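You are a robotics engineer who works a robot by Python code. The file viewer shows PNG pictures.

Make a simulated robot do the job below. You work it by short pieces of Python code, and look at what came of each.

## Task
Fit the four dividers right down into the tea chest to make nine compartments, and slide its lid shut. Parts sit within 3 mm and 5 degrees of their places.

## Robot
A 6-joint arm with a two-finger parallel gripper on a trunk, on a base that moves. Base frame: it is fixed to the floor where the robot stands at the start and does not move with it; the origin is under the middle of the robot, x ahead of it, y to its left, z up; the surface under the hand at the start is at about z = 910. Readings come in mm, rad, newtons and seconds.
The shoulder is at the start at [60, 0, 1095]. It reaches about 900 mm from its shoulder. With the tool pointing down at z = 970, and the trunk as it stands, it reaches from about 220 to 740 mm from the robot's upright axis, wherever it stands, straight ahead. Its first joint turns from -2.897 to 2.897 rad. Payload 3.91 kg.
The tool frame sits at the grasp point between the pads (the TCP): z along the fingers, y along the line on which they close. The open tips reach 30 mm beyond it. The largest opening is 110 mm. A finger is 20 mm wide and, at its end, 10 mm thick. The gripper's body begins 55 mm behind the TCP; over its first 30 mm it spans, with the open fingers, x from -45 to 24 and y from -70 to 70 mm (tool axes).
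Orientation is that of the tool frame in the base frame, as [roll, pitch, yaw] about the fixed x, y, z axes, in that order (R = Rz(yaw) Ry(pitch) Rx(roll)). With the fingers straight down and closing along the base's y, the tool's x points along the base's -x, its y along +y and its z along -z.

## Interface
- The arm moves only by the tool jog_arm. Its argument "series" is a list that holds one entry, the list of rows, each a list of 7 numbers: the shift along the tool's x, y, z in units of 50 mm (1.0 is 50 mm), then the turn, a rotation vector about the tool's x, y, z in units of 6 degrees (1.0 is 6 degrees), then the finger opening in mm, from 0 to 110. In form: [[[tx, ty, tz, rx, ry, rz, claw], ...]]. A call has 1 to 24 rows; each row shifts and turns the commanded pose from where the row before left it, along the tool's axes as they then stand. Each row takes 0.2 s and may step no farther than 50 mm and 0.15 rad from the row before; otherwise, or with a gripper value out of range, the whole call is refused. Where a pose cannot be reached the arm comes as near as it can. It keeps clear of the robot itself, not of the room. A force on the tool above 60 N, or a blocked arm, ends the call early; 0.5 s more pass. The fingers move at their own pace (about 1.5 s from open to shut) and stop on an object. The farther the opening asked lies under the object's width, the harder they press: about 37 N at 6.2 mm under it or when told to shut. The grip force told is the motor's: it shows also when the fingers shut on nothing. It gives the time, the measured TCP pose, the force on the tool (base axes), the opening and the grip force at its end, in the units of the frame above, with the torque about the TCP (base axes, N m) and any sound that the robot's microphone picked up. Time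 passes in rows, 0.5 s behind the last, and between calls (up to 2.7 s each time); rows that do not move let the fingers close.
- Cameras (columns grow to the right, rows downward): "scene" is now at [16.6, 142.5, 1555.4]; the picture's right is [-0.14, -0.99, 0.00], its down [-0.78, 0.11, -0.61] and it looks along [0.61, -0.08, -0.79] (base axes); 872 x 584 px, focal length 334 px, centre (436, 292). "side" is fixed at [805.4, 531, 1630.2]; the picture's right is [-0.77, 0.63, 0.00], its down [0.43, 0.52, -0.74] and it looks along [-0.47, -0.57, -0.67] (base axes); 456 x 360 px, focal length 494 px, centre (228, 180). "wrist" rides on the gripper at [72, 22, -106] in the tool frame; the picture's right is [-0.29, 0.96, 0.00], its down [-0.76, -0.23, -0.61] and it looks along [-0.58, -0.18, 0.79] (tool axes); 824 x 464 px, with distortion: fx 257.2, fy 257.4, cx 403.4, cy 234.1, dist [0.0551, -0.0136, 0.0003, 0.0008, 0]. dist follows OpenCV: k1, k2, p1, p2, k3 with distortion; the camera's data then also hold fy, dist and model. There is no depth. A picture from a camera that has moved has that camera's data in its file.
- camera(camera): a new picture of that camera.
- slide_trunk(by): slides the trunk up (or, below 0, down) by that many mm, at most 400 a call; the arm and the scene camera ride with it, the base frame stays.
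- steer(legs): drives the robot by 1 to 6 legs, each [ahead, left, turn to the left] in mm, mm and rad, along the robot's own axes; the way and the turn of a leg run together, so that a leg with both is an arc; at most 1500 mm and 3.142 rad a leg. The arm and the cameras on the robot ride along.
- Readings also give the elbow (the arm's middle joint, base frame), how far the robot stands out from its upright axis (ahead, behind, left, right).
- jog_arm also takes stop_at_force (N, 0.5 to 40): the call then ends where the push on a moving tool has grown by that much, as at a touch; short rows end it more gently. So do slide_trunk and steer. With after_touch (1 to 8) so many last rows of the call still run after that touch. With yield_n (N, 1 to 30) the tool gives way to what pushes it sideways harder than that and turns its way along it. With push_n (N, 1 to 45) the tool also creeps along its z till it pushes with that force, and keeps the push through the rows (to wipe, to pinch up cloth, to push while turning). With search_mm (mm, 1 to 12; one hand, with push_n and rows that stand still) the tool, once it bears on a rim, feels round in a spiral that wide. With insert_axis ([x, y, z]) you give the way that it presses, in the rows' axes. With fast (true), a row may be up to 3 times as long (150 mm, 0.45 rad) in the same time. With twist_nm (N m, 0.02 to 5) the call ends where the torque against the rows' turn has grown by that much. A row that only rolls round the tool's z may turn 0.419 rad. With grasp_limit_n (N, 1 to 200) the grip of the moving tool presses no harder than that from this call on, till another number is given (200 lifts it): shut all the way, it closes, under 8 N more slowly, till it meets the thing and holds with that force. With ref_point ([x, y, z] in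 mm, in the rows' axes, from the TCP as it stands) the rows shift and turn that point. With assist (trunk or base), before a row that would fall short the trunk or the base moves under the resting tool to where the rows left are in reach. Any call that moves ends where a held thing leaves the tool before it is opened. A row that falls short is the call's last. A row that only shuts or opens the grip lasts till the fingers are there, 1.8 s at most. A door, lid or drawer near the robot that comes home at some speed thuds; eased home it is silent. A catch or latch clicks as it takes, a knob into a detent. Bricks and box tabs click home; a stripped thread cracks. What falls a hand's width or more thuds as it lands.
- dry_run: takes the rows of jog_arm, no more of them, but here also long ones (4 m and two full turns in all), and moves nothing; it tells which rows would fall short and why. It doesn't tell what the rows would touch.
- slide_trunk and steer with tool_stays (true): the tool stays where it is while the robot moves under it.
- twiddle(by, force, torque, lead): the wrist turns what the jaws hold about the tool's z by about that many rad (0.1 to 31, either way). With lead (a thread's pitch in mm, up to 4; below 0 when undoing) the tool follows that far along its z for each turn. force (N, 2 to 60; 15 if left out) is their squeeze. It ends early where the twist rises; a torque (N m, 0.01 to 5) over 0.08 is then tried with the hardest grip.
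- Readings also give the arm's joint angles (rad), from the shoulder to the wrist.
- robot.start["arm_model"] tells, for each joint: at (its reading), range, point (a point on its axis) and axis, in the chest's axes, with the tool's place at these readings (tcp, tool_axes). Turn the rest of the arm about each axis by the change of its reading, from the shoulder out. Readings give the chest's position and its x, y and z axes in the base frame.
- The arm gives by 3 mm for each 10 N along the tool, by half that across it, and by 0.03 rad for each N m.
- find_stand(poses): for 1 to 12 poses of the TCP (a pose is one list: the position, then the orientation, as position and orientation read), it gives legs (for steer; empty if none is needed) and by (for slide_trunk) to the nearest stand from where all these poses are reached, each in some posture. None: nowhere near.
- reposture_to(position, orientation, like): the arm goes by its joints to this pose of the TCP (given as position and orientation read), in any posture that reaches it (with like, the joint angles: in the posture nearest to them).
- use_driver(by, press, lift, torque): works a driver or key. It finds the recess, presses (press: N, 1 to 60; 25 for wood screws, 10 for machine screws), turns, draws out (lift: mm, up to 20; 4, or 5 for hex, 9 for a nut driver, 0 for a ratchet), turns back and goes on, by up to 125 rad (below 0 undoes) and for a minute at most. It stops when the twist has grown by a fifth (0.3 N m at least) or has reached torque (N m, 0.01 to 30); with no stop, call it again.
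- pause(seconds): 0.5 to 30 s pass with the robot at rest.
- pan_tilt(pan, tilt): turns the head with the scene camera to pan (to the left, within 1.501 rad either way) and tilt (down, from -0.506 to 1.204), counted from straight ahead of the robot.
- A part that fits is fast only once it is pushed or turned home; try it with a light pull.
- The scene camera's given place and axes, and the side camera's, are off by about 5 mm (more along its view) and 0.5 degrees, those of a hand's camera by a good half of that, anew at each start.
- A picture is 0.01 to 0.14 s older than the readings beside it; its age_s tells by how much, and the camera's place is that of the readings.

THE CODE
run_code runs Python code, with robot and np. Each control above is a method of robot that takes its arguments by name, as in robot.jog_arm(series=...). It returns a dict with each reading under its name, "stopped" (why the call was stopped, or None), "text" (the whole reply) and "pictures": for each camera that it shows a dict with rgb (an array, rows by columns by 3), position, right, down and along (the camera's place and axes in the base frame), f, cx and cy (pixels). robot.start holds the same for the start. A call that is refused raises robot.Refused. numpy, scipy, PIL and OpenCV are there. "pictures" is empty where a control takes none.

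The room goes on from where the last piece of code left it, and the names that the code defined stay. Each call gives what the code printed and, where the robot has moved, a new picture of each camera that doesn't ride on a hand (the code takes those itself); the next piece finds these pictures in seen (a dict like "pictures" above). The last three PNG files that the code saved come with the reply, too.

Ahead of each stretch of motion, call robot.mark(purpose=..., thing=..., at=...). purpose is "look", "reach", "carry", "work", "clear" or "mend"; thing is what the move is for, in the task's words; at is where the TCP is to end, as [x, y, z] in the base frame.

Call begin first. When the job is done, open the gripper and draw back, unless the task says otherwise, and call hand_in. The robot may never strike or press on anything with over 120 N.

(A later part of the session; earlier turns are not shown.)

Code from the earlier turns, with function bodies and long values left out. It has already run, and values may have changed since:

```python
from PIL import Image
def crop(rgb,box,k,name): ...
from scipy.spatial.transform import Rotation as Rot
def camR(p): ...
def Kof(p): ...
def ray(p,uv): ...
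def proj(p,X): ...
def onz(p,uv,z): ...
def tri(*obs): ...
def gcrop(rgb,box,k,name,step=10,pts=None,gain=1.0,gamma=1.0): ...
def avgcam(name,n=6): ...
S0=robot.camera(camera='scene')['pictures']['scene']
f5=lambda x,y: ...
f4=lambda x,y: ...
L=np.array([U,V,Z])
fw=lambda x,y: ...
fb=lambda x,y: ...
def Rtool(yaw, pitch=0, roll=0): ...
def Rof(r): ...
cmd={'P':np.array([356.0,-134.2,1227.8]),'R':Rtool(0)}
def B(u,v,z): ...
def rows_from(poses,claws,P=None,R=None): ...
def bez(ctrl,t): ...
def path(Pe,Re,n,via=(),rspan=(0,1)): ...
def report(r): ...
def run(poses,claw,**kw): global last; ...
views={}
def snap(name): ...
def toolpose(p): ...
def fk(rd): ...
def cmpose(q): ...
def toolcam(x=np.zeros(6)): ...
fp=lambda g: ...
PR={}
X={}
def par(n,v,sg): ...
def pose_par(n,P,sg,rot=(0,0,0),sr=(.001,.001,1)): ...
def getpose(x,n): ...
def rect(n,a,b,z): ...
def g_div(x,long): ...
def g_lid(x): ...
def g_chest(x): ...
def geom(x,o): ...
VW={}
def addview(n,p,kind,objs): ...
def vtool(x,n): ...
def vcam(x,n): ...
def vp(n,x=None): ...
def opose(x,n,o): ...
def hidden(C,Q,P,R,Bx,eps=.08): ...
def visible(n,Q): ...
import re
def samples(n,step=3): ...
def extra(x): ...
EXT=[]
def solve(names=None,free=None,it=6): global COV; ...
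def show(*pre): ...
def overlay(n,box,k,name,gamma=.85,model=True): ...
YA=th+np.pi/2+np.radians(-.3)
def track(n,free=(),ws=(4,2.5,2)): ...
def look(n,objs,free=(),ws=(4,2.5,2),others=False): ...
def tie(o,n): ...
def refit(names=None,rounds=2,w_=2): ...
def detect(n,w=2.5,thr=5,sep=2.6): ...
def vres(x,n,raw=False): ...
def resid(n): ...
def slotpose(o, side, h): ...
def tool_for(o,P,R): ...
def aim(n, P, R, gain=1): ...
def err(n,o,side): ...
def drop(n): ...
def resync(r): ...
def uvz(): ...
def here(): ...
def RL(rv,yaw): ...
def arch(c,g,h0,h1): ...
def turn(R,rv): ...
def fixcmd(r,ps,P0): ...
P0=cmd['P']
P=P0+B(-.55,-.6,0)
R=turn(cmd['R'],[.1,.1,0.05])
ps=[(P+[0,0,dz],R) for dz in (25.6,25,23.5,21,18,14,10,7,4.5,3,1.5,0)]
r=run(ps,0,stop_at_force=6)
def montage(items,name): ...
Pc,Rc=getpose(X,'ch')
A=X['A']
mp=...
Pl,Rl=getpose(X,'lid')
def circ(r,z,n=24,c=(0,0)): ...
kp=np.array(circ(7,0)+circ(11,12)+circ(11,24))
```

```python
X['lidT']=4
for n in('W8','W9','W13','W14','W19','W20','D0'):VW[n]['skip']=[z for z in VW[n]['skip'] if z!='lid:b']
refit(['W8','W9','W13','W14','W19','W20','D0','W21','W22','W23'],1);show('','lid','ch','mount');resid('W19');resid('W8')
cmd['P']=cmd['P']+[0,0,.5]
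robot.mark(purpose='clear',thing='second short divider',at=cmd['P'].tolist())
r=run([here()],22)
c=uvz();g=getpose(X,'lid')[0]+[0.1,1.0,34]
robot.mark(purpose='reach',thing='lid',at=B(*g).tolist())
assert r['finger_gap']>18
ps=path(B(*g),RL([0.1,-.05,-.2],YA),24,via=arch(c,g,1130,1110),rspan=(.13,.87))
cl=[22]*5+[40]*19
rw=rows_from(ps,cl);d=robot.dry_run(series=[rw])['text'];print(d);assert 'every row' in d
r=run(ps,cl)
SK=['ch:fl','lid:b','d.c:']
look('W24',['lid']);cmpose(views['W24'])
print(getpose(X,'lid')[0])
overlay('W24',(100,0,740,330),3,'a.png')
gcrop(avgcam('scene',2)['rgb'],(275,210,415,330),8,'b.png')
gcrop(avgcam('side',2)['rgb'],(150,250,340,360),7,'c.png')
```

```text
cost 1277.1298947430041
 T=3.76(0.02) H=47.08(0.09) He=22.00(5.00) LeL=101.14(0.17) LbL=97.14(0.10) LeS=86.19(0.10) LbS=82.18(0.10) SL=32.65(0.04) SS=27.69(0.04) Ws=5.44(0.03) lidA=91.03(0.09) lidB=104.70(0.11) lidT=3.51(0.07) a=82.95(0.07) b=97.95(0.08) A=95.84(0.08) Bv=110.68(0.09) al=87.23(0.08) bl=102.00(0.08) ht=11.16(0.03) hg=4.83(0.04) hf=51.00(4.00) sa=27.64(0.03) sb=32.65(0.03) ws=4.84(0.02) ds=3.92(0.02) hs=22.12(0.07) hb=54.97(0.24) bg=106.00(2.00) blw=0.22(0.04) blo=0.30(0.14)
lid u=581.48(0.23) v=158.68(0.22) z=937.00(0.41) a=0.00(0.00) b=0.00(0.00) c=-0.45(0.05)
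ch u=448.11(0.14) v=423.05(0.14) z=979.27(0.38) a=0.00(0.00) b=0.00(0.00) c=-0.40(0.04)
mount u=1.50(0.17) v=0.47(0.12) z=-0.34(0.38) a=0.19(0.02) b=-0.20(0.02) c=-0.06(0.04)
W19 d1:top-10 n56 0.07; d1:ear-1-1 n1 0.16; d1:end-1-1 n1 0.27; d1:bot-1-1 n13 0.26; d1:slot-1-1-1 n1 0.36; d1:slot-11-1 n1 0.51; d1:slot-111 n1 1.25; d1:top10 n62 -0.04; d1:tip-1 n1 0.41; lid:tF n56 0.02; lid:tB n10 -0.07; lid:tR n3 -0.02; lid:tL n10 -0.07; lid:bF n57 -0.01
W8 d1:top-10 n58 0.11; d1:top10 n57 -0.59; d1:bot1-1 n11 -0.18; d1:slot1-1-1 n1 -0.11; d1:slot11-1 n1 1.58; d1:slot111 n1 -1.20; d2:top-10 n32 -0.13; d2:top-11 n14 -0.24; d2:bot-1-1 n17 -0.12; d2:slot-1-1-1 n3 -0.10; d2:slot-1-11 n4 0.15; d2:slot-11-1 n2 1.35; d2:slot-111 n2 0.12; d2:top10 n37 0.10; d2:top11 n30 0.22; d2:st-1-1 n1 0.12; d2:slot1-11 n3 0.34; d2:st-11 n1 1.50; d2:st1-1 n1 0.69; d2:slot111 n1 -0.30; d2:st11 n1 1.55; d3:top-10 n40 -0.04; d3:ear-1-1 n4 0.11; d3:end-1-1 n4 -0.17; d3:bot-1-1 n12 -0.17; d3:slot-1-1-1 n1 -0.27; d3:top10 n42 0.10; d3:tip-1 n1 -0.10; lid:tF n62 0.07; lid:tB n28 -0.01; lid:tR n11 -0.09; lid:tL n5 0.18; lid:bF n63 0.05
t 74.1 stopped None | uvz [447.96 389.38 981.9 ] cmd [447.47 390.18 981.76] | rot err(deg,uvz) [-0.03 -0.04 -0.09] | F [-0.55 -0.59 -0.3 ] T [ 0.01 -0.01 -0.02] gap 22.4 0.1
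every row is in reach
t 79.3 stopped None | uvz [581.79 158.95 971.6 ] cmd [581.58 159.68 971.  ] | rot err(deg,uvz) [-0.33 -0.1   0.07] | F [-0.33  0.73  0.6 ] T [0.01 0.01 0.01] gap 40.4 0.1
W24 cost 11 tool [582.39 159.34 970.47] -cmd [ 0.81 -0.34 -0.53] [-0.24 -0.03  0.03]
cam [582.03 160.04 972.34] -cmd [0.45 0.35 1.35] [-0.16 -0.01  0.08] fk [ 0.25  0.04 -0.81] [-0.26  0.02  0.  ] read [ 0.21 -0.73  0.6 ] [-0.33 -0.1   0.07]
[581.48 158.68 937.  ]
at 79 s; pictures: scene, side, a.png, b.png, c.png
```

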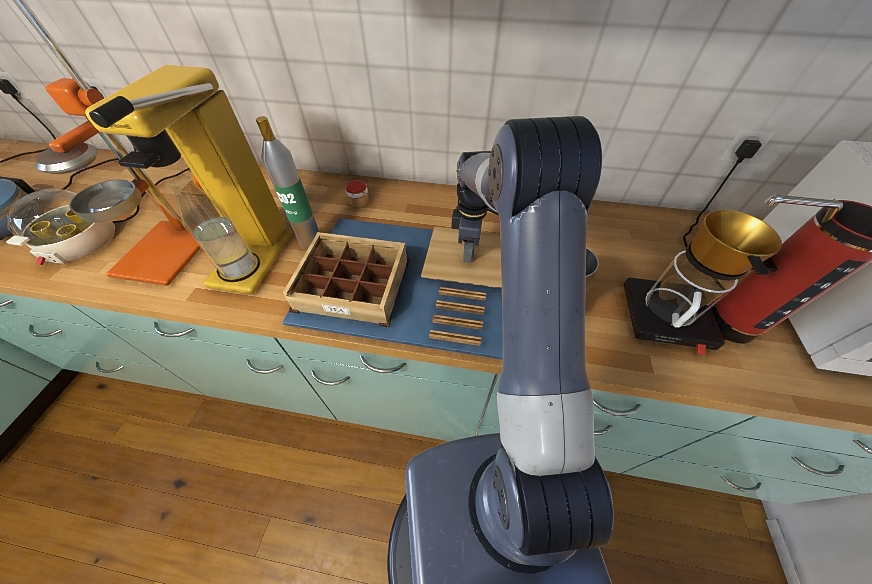

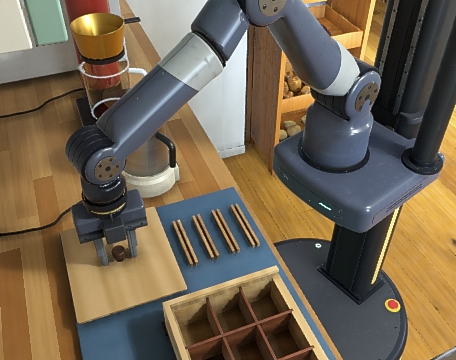

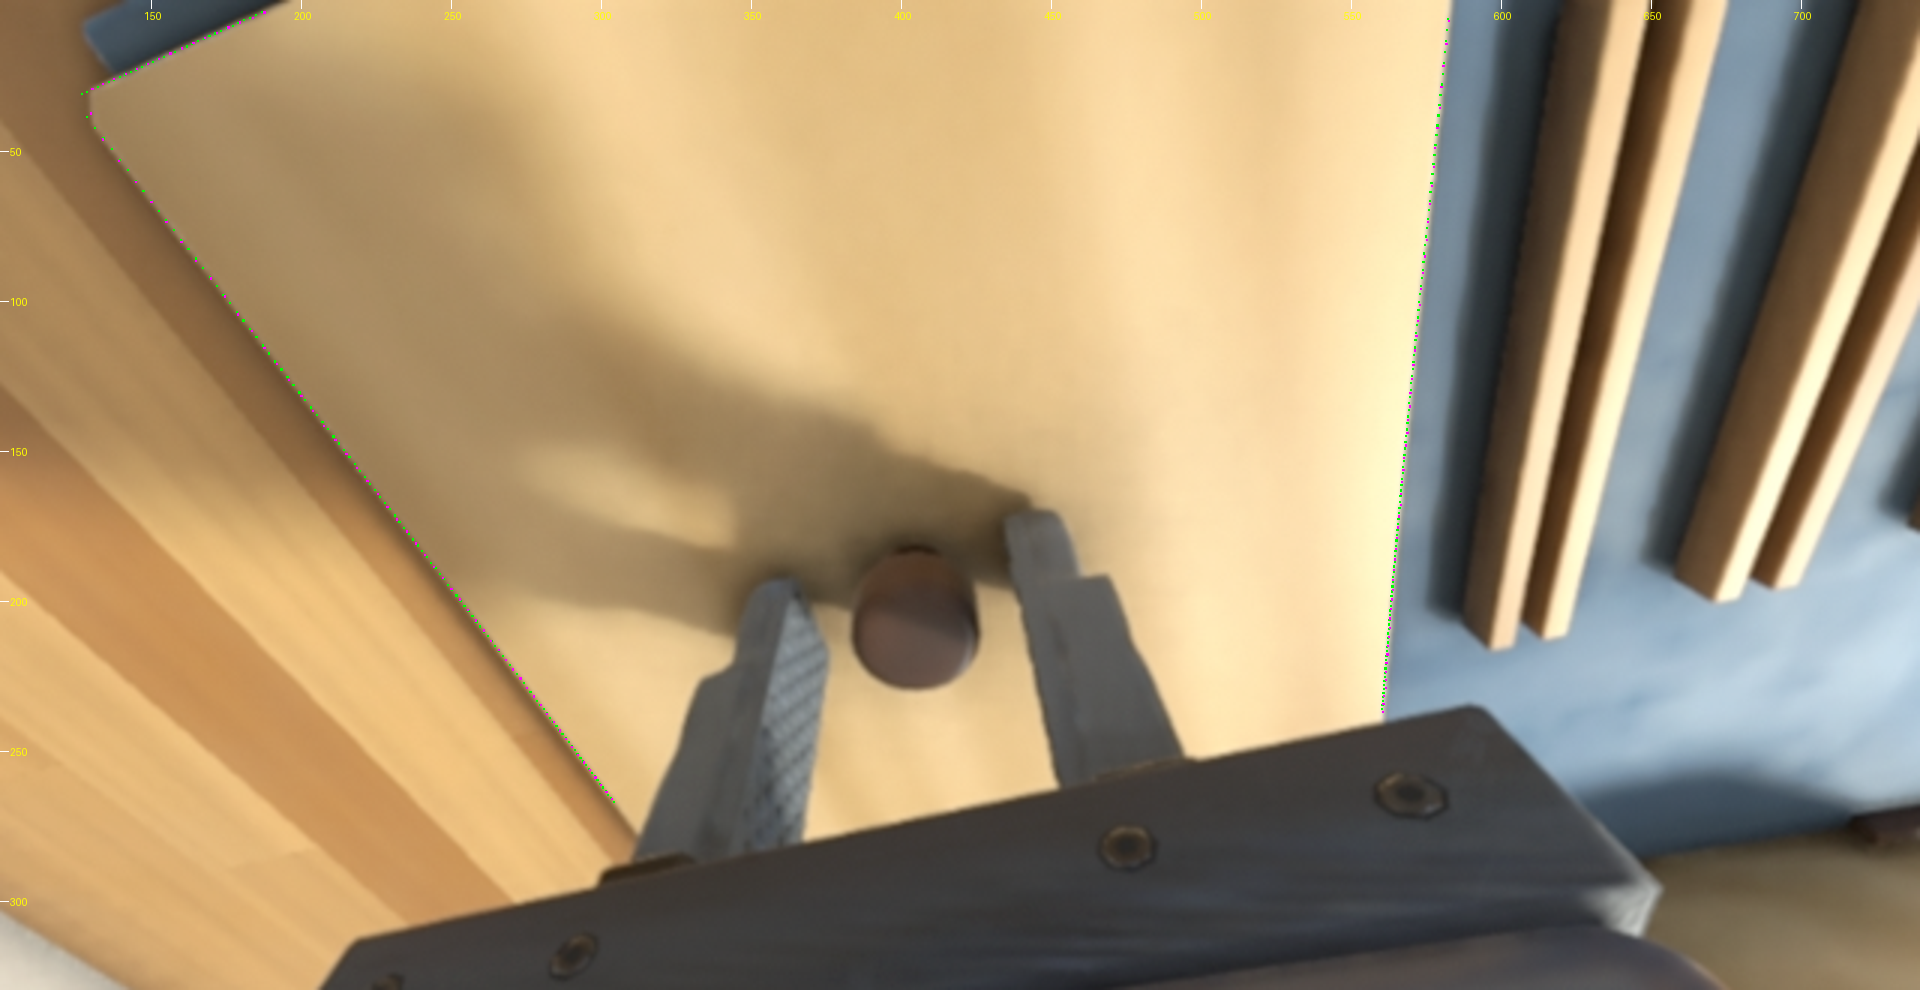

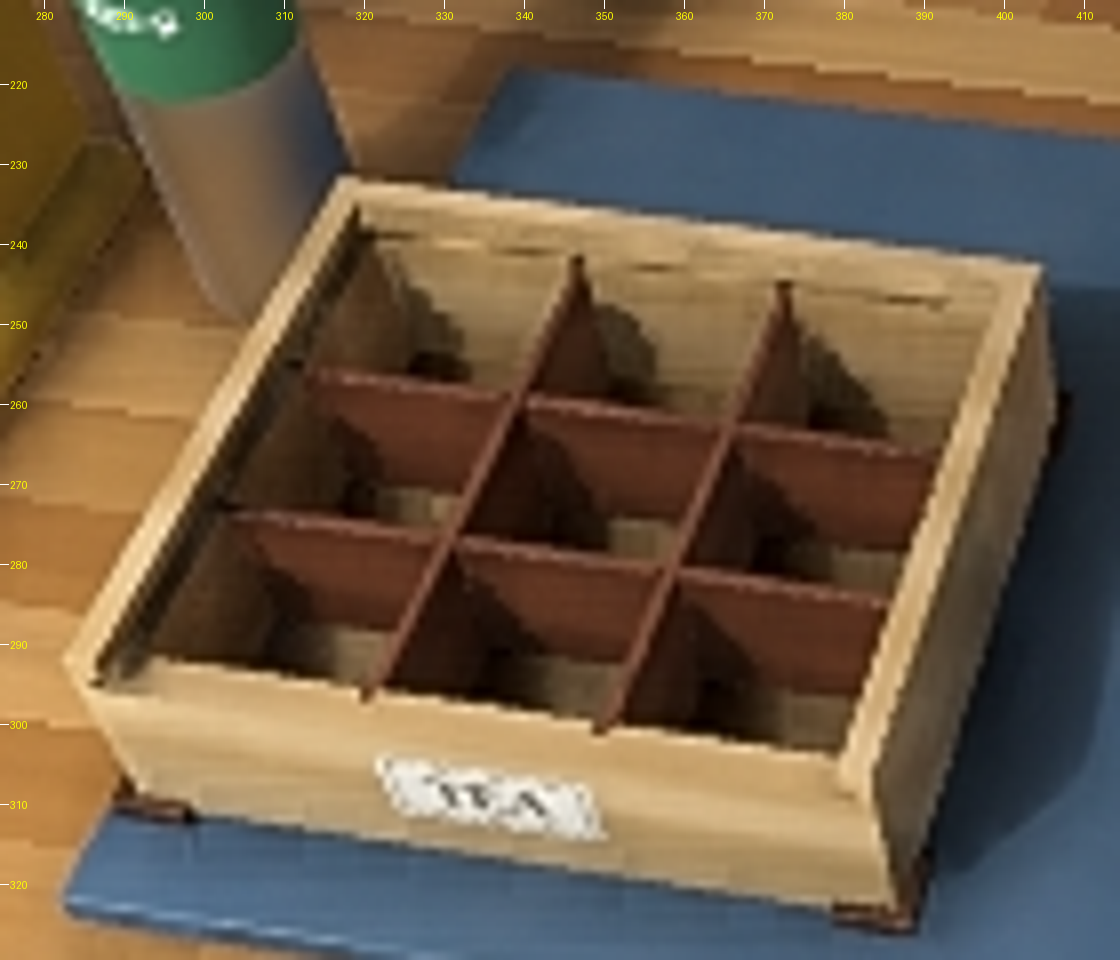

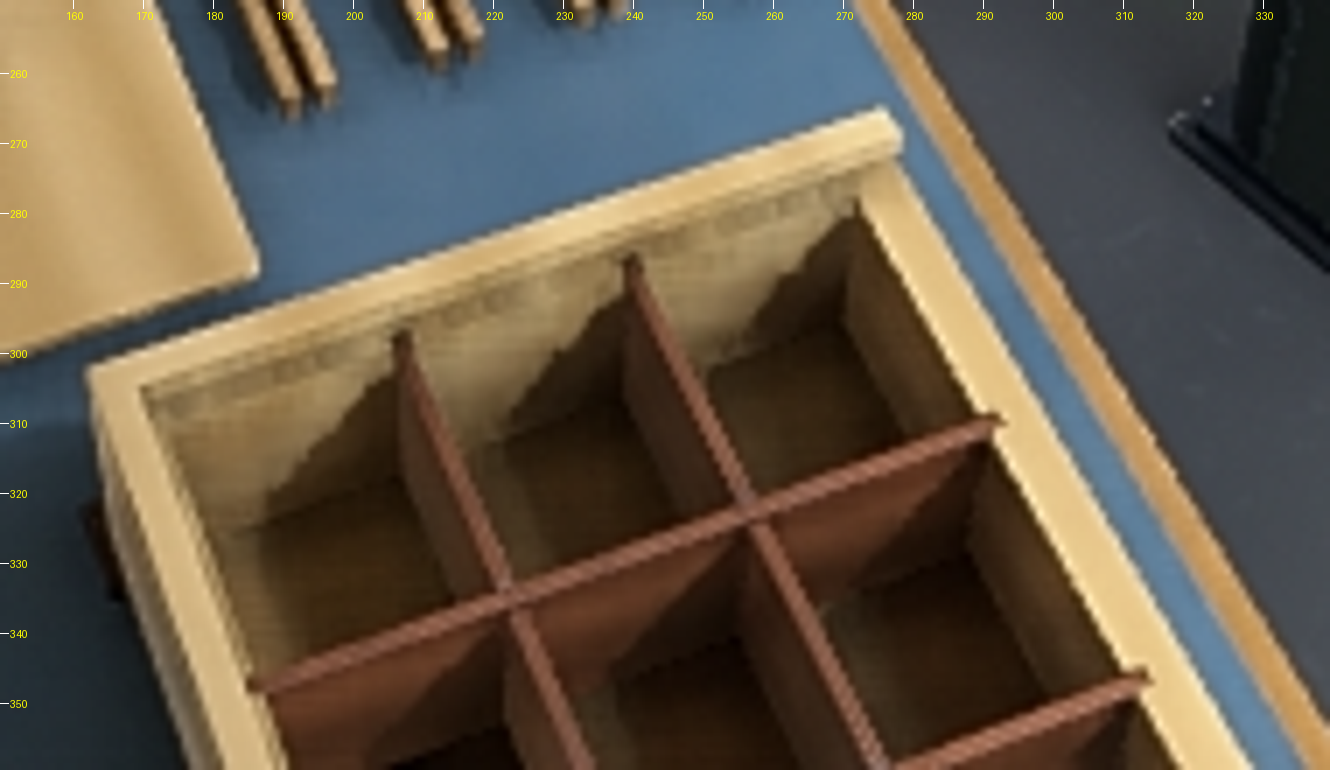

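```python
r=run([(cmd['P']+B(-.6,-.2,0),cmd['R'])]*2,0)
pose_par('lidH',(0,-.5,-33.5),(.5,3,3),rot=(.15,0.05,0),sr=(1,1,1))
look('W25',['lidH'],['lidH']);show('lidH');cmpose(views['W25'])
P,R=opose(X,'W25','lidH');print(P,Rot.from_matrix(R).as_euler('xyz',degrees=True))
def lidpose(gap,h):
    # leading edge 'gap' before the chest's front face, top h over the ledge
    Pc,Rc=getpose(X,'ch');return Pc+Rc@np.array([-X['A']-X['lidA']-gap,0,h]),Rc
P,R=tool_for('lidH',*lidpose(14,4.3));P=L.T@P;R=turn(L.T@R,[.1,0,0])
c=uvz();g=L@P
ps=path(P,R,24,via=[B(c[0],c[1],1050),B(c[0],c[1],1130),B(g[0]+10,g[1]-70,1130),B(g[0]-40,g[1],1110),B(g[0]-20,g[1],1035)],rspan=(.13,.87))
rw=rows_from(ps,[0]*24);print(np.c_[np.array([L@p[0] for p in ps]),np.linalg.norm(np.array(rw)[:,:3],axis=1)*50]);print(robot.dry_run(series=[rw])['text'])
overlay('W25',(100,0,740,330),2,'a.png')
print('platform',[L@onz(S0,q,z) for q in [(410,460),(525,430)] for z in (900,930)])
```

```text
t 81.1 stopped None | uvz [581.71 159.55 970.6 ] cmd [580.98 159.48 971.  ] | rot err(deg,uvz) [-0.1   0.02  0.01] | F [-0.95  0.02  0.6 ] T [0. 0. 0.] gap 22.5 37.0
W25 cost 8 tool [581.45 159.96 971.39] -cmd [0.47 0.48 0.39] [-0.03  0.01 -0.01]
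lidH u=-0.11(0.41) v=0.07(0.14) z=-33.56(0.20) a=-0.20(0.12) b=-0.13(0.42) c=0.06(0.08)
cam [581.4  160.95 972.06] -cmd [0.42 1.46 1.07] [ 0.   -0.03  0.04] fk [ 0.25 -0.1   0.5 ] [ 0.    0.03 -0.07] read [ 0.73  0.07 -0.4 ] [-0.1   0.02  0.01]
[581.36 160.07 937.83] [-0.13 -0.17 -0.45]
[[ 580.95  159.5   978.57    7.58]
 [ 580.61  159.71  989.67   11.11]
 [ 579.01  160.68 1004.1    14.55]
 [ 574.38  163.53 1021.06   17.82]
 [ 564.85  169.44 1038.68   20.88]
 [ 550.1   178.72 1054.76   23.72]
 [ 531.12  190.79 1068.33   26.26]
 [ 509.09  205.   1079.38   28.45]
 [ 484.88  220.85 1088.18   30.24]
 [ 459.18  237.94 1094.96   31.61]
 [ 432.54  255.96 1099.92   32.54]
 [ 405.5   274.61 1103.14   33.  ]
 [ 378.56  293.61 1104.7    33.  ]
 [ 352.2   312.68 1104.6    32.54]
 [ 326.9   331.55 1102.81   31.61]
 [ 303.17  349.95 1099.25   30.25]
 [ 281.53  367.6  1093.73   28.46]
 [ 262.67  384.16 1085.97   26.28]
 [ 247.52  399.12 1075.49   23.73]
 [ 237.65  411.49 1061.93   20.84]
 [ 234.75  419.62 1046.47   17.7 ]
 [ 237.56  423.2  1032.73   14.47]
 [ 242.56  424.18 1022.89   11.08]
 [ 247.43  424.28 1017.12    7.56]]
every row is in reach
platform [array([ 92.65, 207.7 , 900.  ]), array([ 87.19, 204.65, 930.  ]), array([178.43,   5.42, 900.  ]), array([169.04,  11.62, 930.  ])]
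at 81 s; pictures: scene, side, a.png
```

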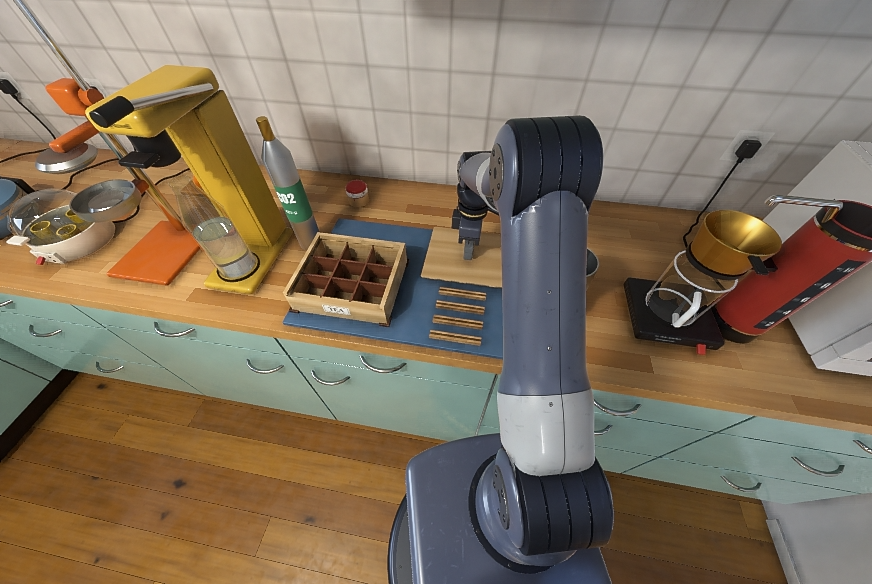

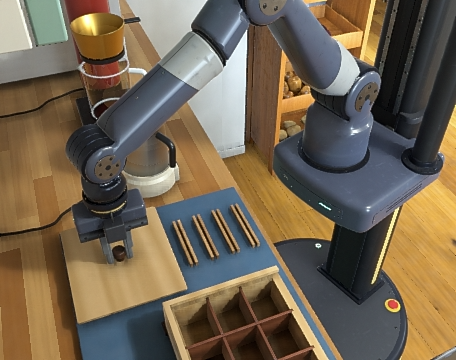

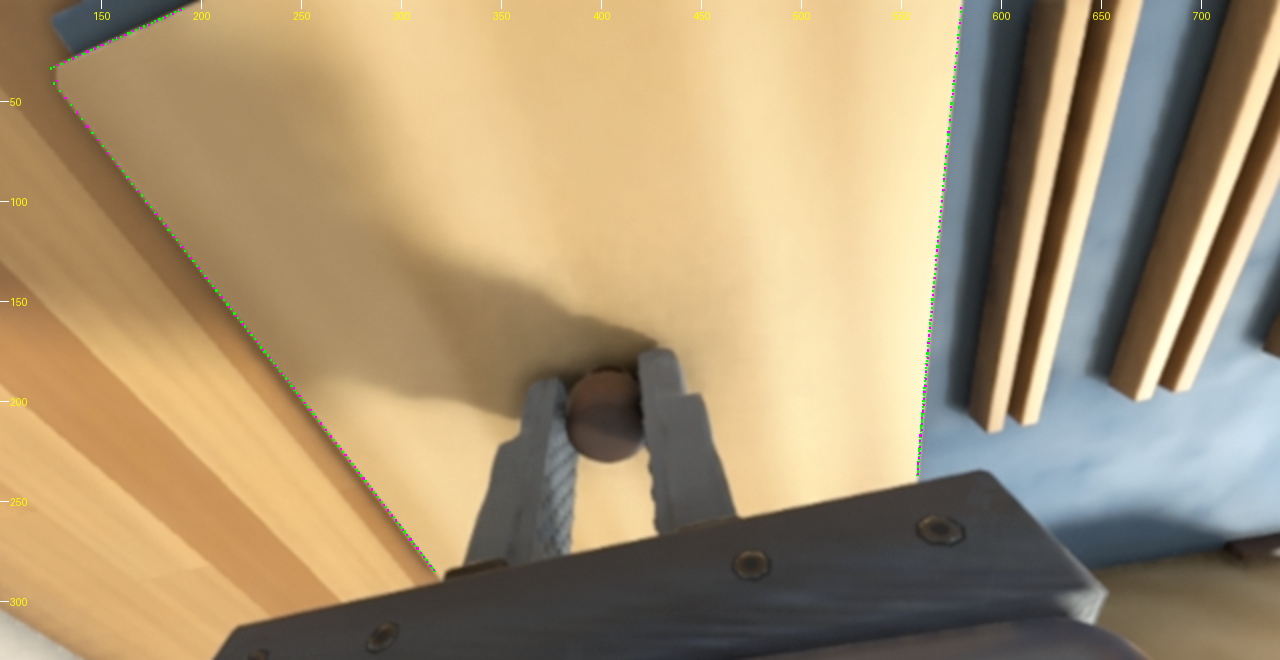

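```python
robot.mark(purpose='carry',thing='lid',at=ps[-1][0].tolist())
r=run(ps,0)
Pd,Rd=slotpose('d1',-1,-2.4)
pose_par('d1c',Pd,(.5,.5,1),rot=(0,0,X['ch.c']-90),sr=(.2,1.,.4))
OL=['lidH','ch','d1c','d2c','d3c','d4c']
def tielid(x):
    P,R=opose(x,'W25','lidH');P0,R0=getpose(x,'lid');d=P-P0;e=np.degrees(Rot.from_matrix(R@R0.T).as_rotvec())
    return [d[1]/.5,d[2]/.25,e[0]/.08,d[0]/.7,e[1]/.1]
EXT.append(tielid)
look('W26',OL,['lidH'],others=True);show('lidH');cmpose(views['W26'])
def liderr(n):
    P,R=opose(X,n,'lidH');Pc,Rc=getpose(X,'ch')
    cs=[Rc.T@(P+R@np.array([X['lidA'],sy*X['lidB'],0])-Pc)-[-X['A'],sy*X['lidB'],0] for sy in(-1,1)]
    print(n,'lead corners (in, side, top over ledge) R',cs[0],'L',cs[1],'centre',Rc.T@(P-Pc),'deg',np.degrees(Rot.from_matrix(R@Rc.T).as_rotvec()))
liderr('W26');resid('W26');resid('W25')
overlay('W26',(0,0,640,400),3,'a.png');overlay('S26',(240,250,420,410),7,'b.png');overlay('D26',(240,220,400,360),8,'c.png')
```

```text
t 86.9 stopped None | uvz [ 247.26  425.2  1019.  ] cmd [ 247.43  424.28 1017.12] | rot err(deg,uvz) [-0.3  -0.16 -0.03] | F [ 0.22 -0.04 -2.  ] T [-0.02  0.   -0.03] gap 22.5 37.1
W26 cost 43 tool [ 247.94  425.19 1019.53] -cmd [0.51 0.91 2.41] [-0.27 -0.16 -0.03]
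lidH u=-0.13(0.11) v=-0.06(0.13) z=-33.69(0.11) a=-0.10(0.07) b=0.02(0.10) c=0.24(0.09)
cam [ 247.83  424.24 1018.85] -cmd [ 0.4  -0.04  1.73] [-0.33 -0.08  0.08] fk [0.62 1.08 2.59] [-0.27 -0.16 -0.06] read [-0.17  0.92  1.88] [-0.3  -0.16 -0.03]
W26 lead corners (in, side, top over ledge) R [-13.12   0.95   6.74] L [-13.71   0.95   6.46] centre [-200.29    0.69    6.58] deg [-0.07 -0.01  0.16]
W26 lidH:tF n52 -0.19; lidH:tB n54 0.16; lidH:tR n16 0.01; ch:inF n58 -0.02; ch:inB n25 0.07; ch:inR n11 0.13; ch:inL n7 0.13; ch:outF n59 -0.13; ch:outB n30 0.00; ch:outR n7 0.16; ch:outL n5 0.19; ch:lipB n19 0.09; ch:lipR n8 0.26; ch:lipuR n9 -0.17; ch:lipFR n2 -1.37; ch:cor-1-1 n7 0.26; ch:sv-1-1-1 n3 -0.06; ch:sh-1-1-1 n1 0.01; ch:fh-1-1-1 n1 -0.15; ch:sh-1-11 n1 0.10; ch:fh-1-11 n1 0.13; ch:fe-1 n1 -0.21; ch:fv1-1-1 n2 0.22; ch:fv1-11 n1 0.05; ch:lipL n6 -0.13; ch:lipuL n6 0.04; ch:fh-11-1 n1 0.10; ch:fh-111 n1 -0.01; ch:fe1 n1 -0.09; ch:fv11-1 n1 0.28
W25 lidH:tF n53 0.06; lidH:tB n63 0.35; lidH:tR n17 0.76
at 87 s; pictures: scene, side, a.png, b.png, c.png
```

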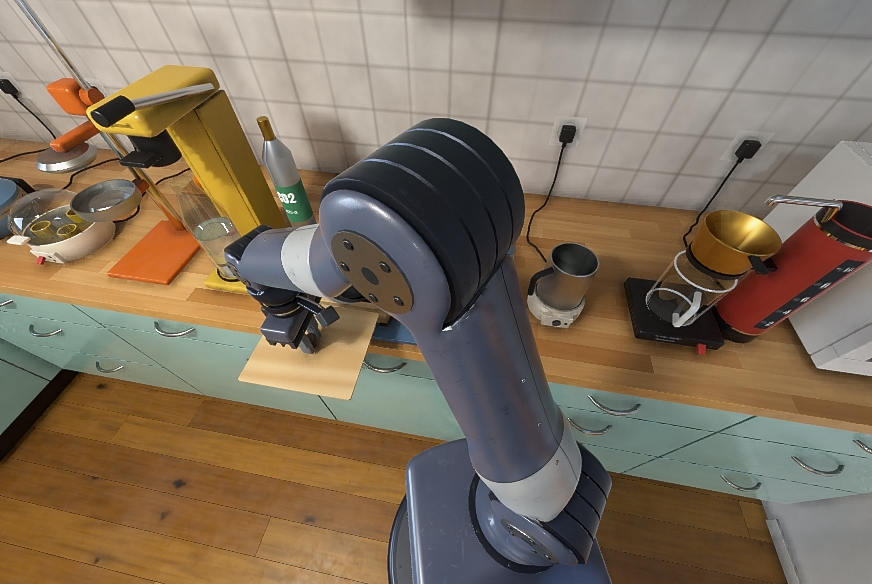

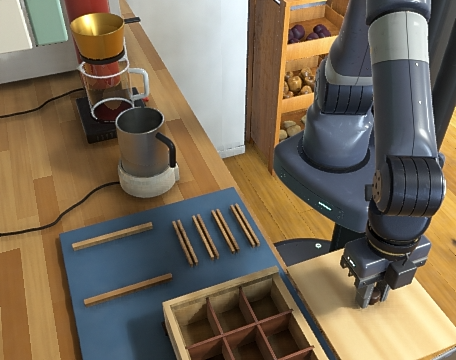

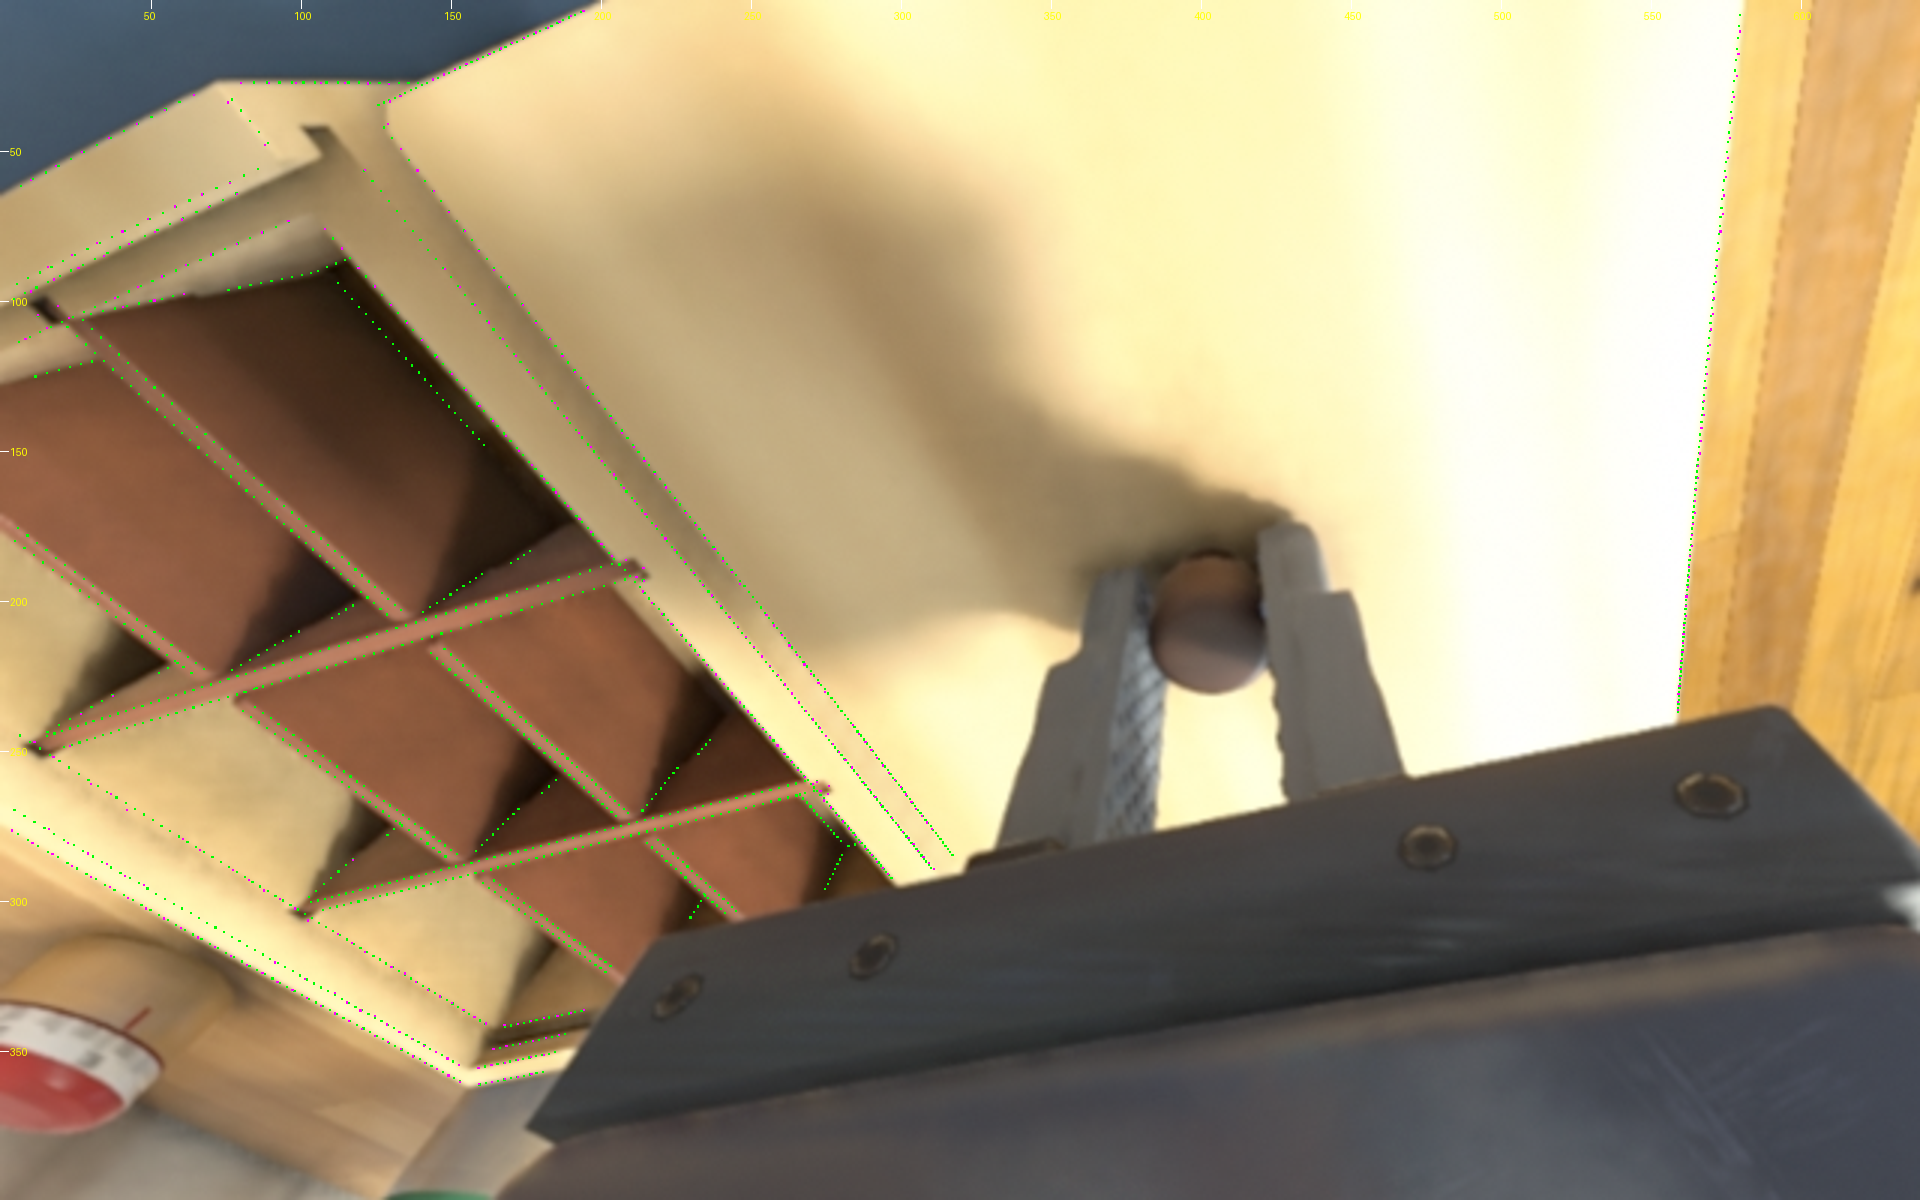

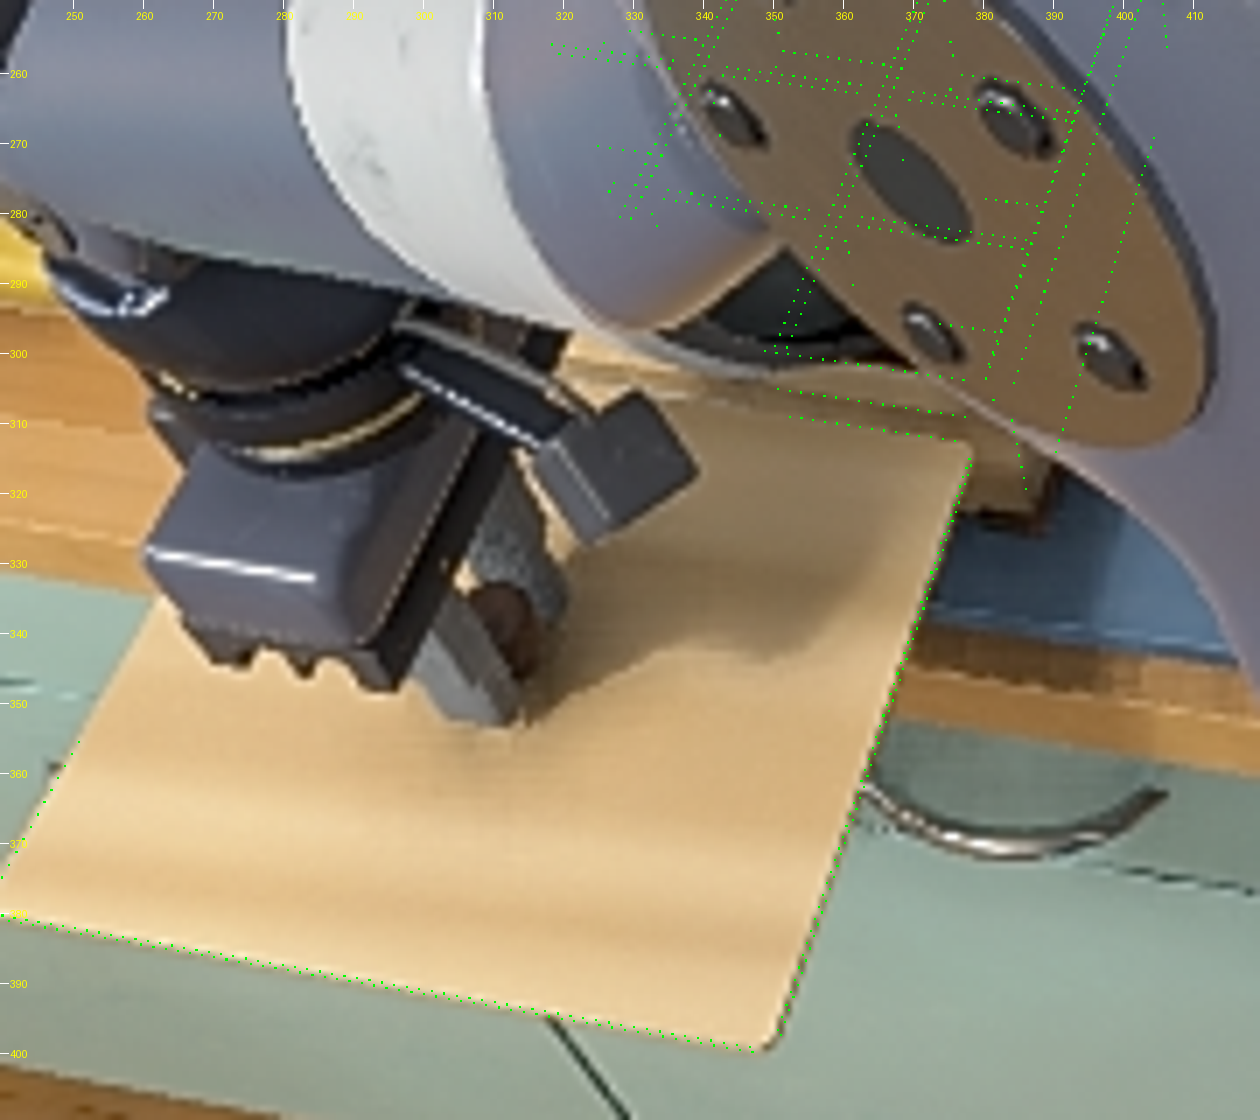

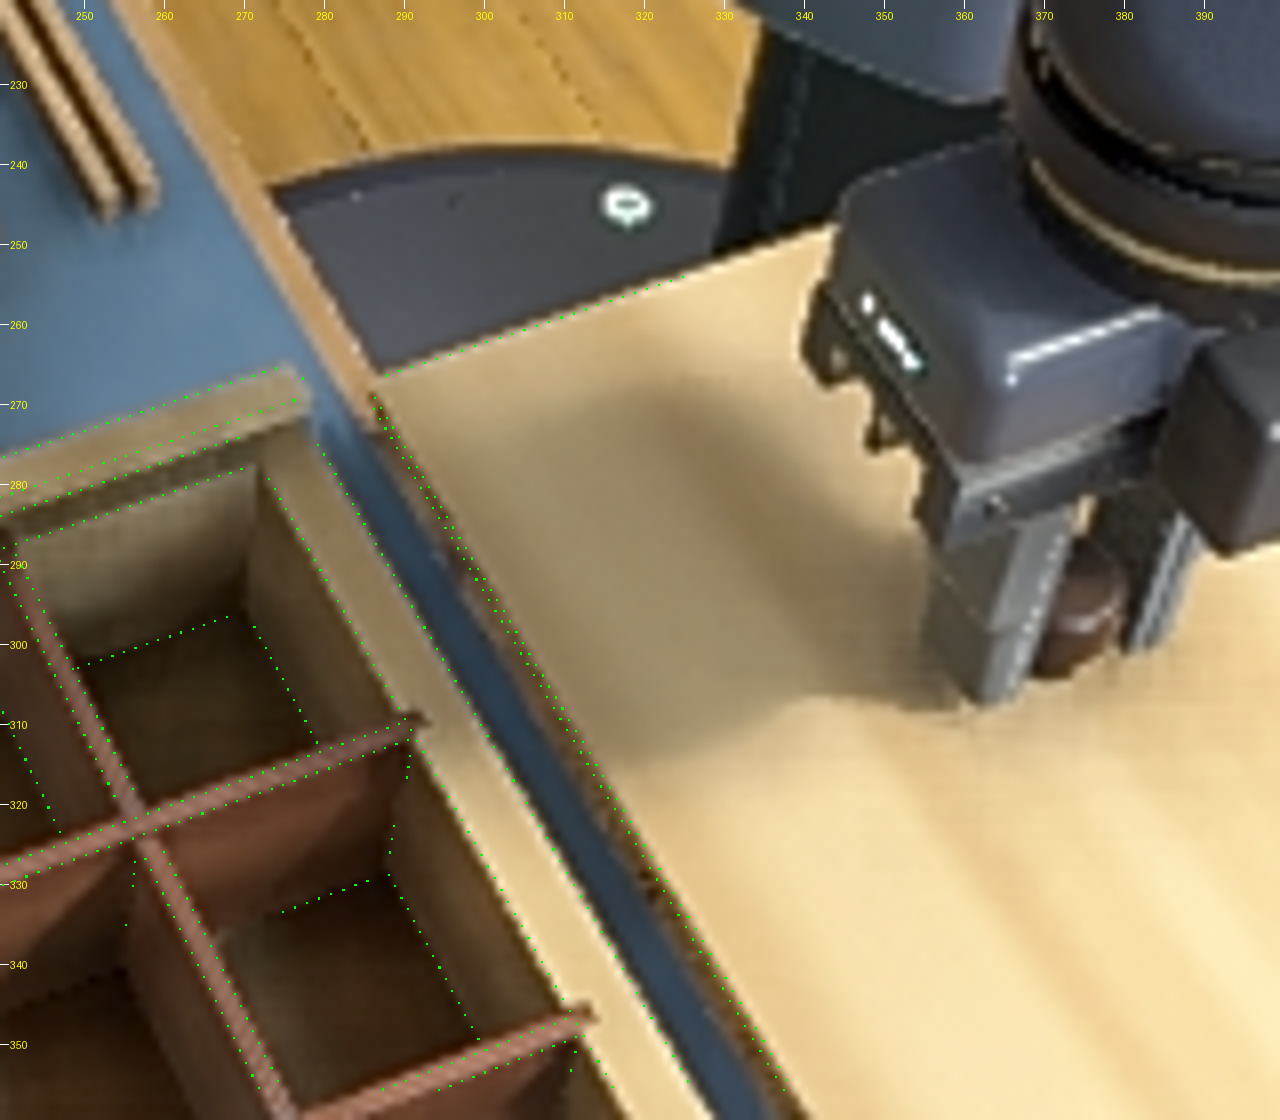

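```python
VW['S26']['objs']=['lidH'];VW['S26']['skip']=['lidH:b','lidH:tB']
VW['D26']['skip']=SK+['lidH:b']
VW['W25']['obs']={}
VW['W25']['skip']=['.*'];EXT.remove(tielid)
refit(['W24','W26','S26','D26'],2);show('','lidH','ch','mount','S26');liderr('W26');resid('S26');resid('D26')
Pc,Rc=getpose(X,'ch');A=X['A']
mp=np.array([Pc+Rc@np.array(q) for sy in(-1,) for q in [(-A,sy*X['bl'],X['ht']),(-A,sy*X['bl'],X['hg']),(-A,sy*106,0),(-A,sy*106,X['hg']),(-A,sy*105,0),(-A,sy*105,X['hg']),(-A,sy*X['Bv'],X['ht']),(-A,-100,0),(-A,-95,0)]])
montage([('W26',(65,15,155,80),14,mp,1.4)],'a.png')
```

```text
cost 1320.0827223988445
 T=3.76(0.02) H=47.08(0.09) He=22.00(5.00) LeL=101.14(0.17) LbL=97.14(0.09) LeS=86.17(0.09) LbS=82.16(0.09) SL=32.65(0.04) SS=27.69(0.04) Ws=5.44(0.03) lidA=91.00(0.09) lidB=104.65(0.11) lidT=3.51(0.07) a=82.95(0.06) b=97.96(0.08) A=95.85(0.07) Bv=110.68(0.08) al=87.21(0.08) bl=102.00(0.08) ht=11.19(0.03) hg=4.84(0.04) hf=51.00(4.00) sa=27.65(0.03) sb=32.65(0.03) ws=4.84(0.02) ds=3.92(0.02) hs=22.11(0.07) hb=54.90(0.24) bg=106.00(2.00) blw=0.21(0.03) blo=0.31(0.12)
lidH u=-0.01(0.35) v=0.12(0.20) z=-33.43(0.41) a=-0.21(0.13) b=0.11(0.35) c=0.12(0.09)
ch u=448.10(0.14) v=423.03(0.14) z=979.23(0.37) a=0.00(0.00) b=0.00(0.00) c=-0.39(0.04)
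mount u=1.52(0.16) v=0.46(0.12) z=-0.33(0.38) a=0.20(0.02) b=-0.21(0.02) c=-0.07(0.04)
S26 u=-0.00(0.60) v=-0.03(0.55) z=-0.02(0.58) a=-0.00(0.05) b=0.00(0.06) c=-0.00(0.06)
W26 lead corners (in, side, top over ledge) R [-13.34   0.92   7.1 ] L [-13.42   0.92   6.41] centre [-200.23    0.88    6.9 ] deg [-0.19  0.09  0.02]
S26 lidH:tL n6 0.03
D26 lidH:tF n12 -0.00; lidH:tR n13 0.15; ch:inF n27 0.20; ch:inB n9 0.36; ch:inR n30 0.16; ch:outF n29 0.03; ch:outB n14 0.02; ch:outR n37 0.03; ch:lipB n17 -0.01; ch:lipR n22 0.20; ch:lipuR n33 -0.03; ch:lipFR n1 -0.23; ch:cor1-1 n2 0.35
at 87 s; pictures: a.png
```

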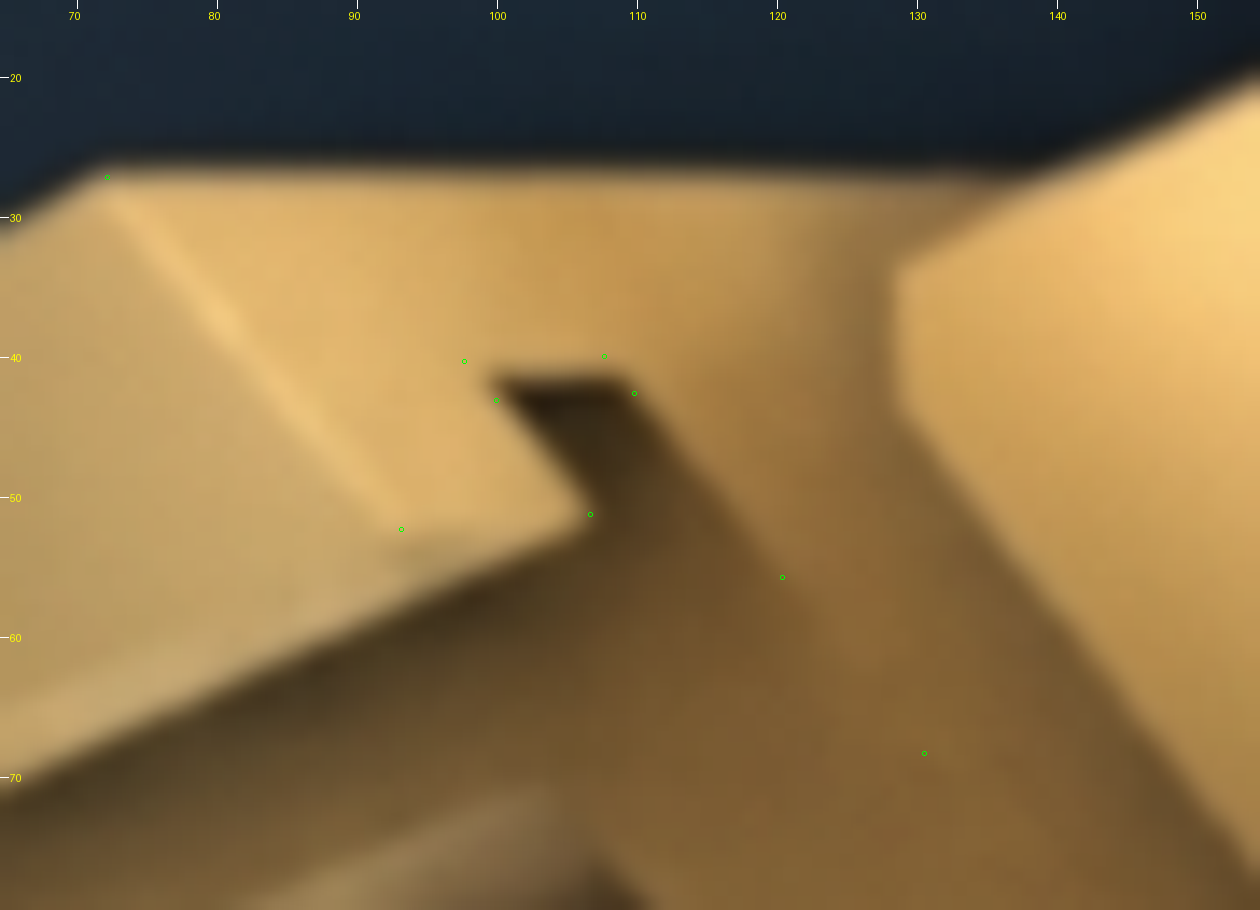

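```python
PR['lidH.u']=(0.03,.12);X['bg']=105.5
solve(['W26','D26'],['W26','lidH']);show('lidH');liderr('W26')
robot.mark(purpose='work',thing='lid',at=(L.T@tool_for('lidH',*lidpose(-182,4.2))[0]).tolist())
P,R=aim('W26',*tool_for('lidH',*lidpose(2.5,4.25)))
P0=cmd['P'];ps=path(P,R,4,via=[P+B(-7,0,0)],rspan=(0,.6))
r=run(ps,0,stop_at_force=4);fixcmd(r,ps,P0)
look('W27',OL);liderr('W27');print(r['joint angles'],views['W26']['read']['joint angles'])
montage([('W27',(65,10,185,100),10,None,1.4)],'a.png')
```

```text
lidH u=0.02(0.12) v=0.11(0.12) z=-33.42(0.12) a=-0.22(0.12) b=0.14(0.13) c=0.12(0.08)
W26 lead corners (in, side, top over ledge) R [-13.3    0.91   7.06] L [-13.38   0.91   6.35] centre [-200.19    0.88    6.9 ] deg [-0.19  0.12  0.02]
t 88.1 stopped None | uvz [ 259.54  423.49 1015.8 ] cmd [ 258.19  423.22 1014.47] | rot err(deg,uvz) [ 0.08  0.08 -0.  ] | F [ 0.1   0.03 -1.2 ] T [-0.01 -0.03  0.01] gap 22.5 37.5
W27 cost 30 tool [ 258.64  423.07 1015.59] -cmd [ 0.45 -0.15  1.13] [0.01 0.11 0.01]
W27 lead corners (in, side, top over ledge) R [-2.58 -0.79  2.03] L [-2.71 -0.79  3.05] centre [-189.49   -0.85    2.95] deg [0.28 0.25 0.04]
[-0.803, 0.579, 0.0, 1.518, 0.007, 1.037, -0.461] [-0.827, 0.569, 0.0, 1.52, 0.0, 1.051, -0.431]
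at 88 s; pictures: scene, side, a.png
```

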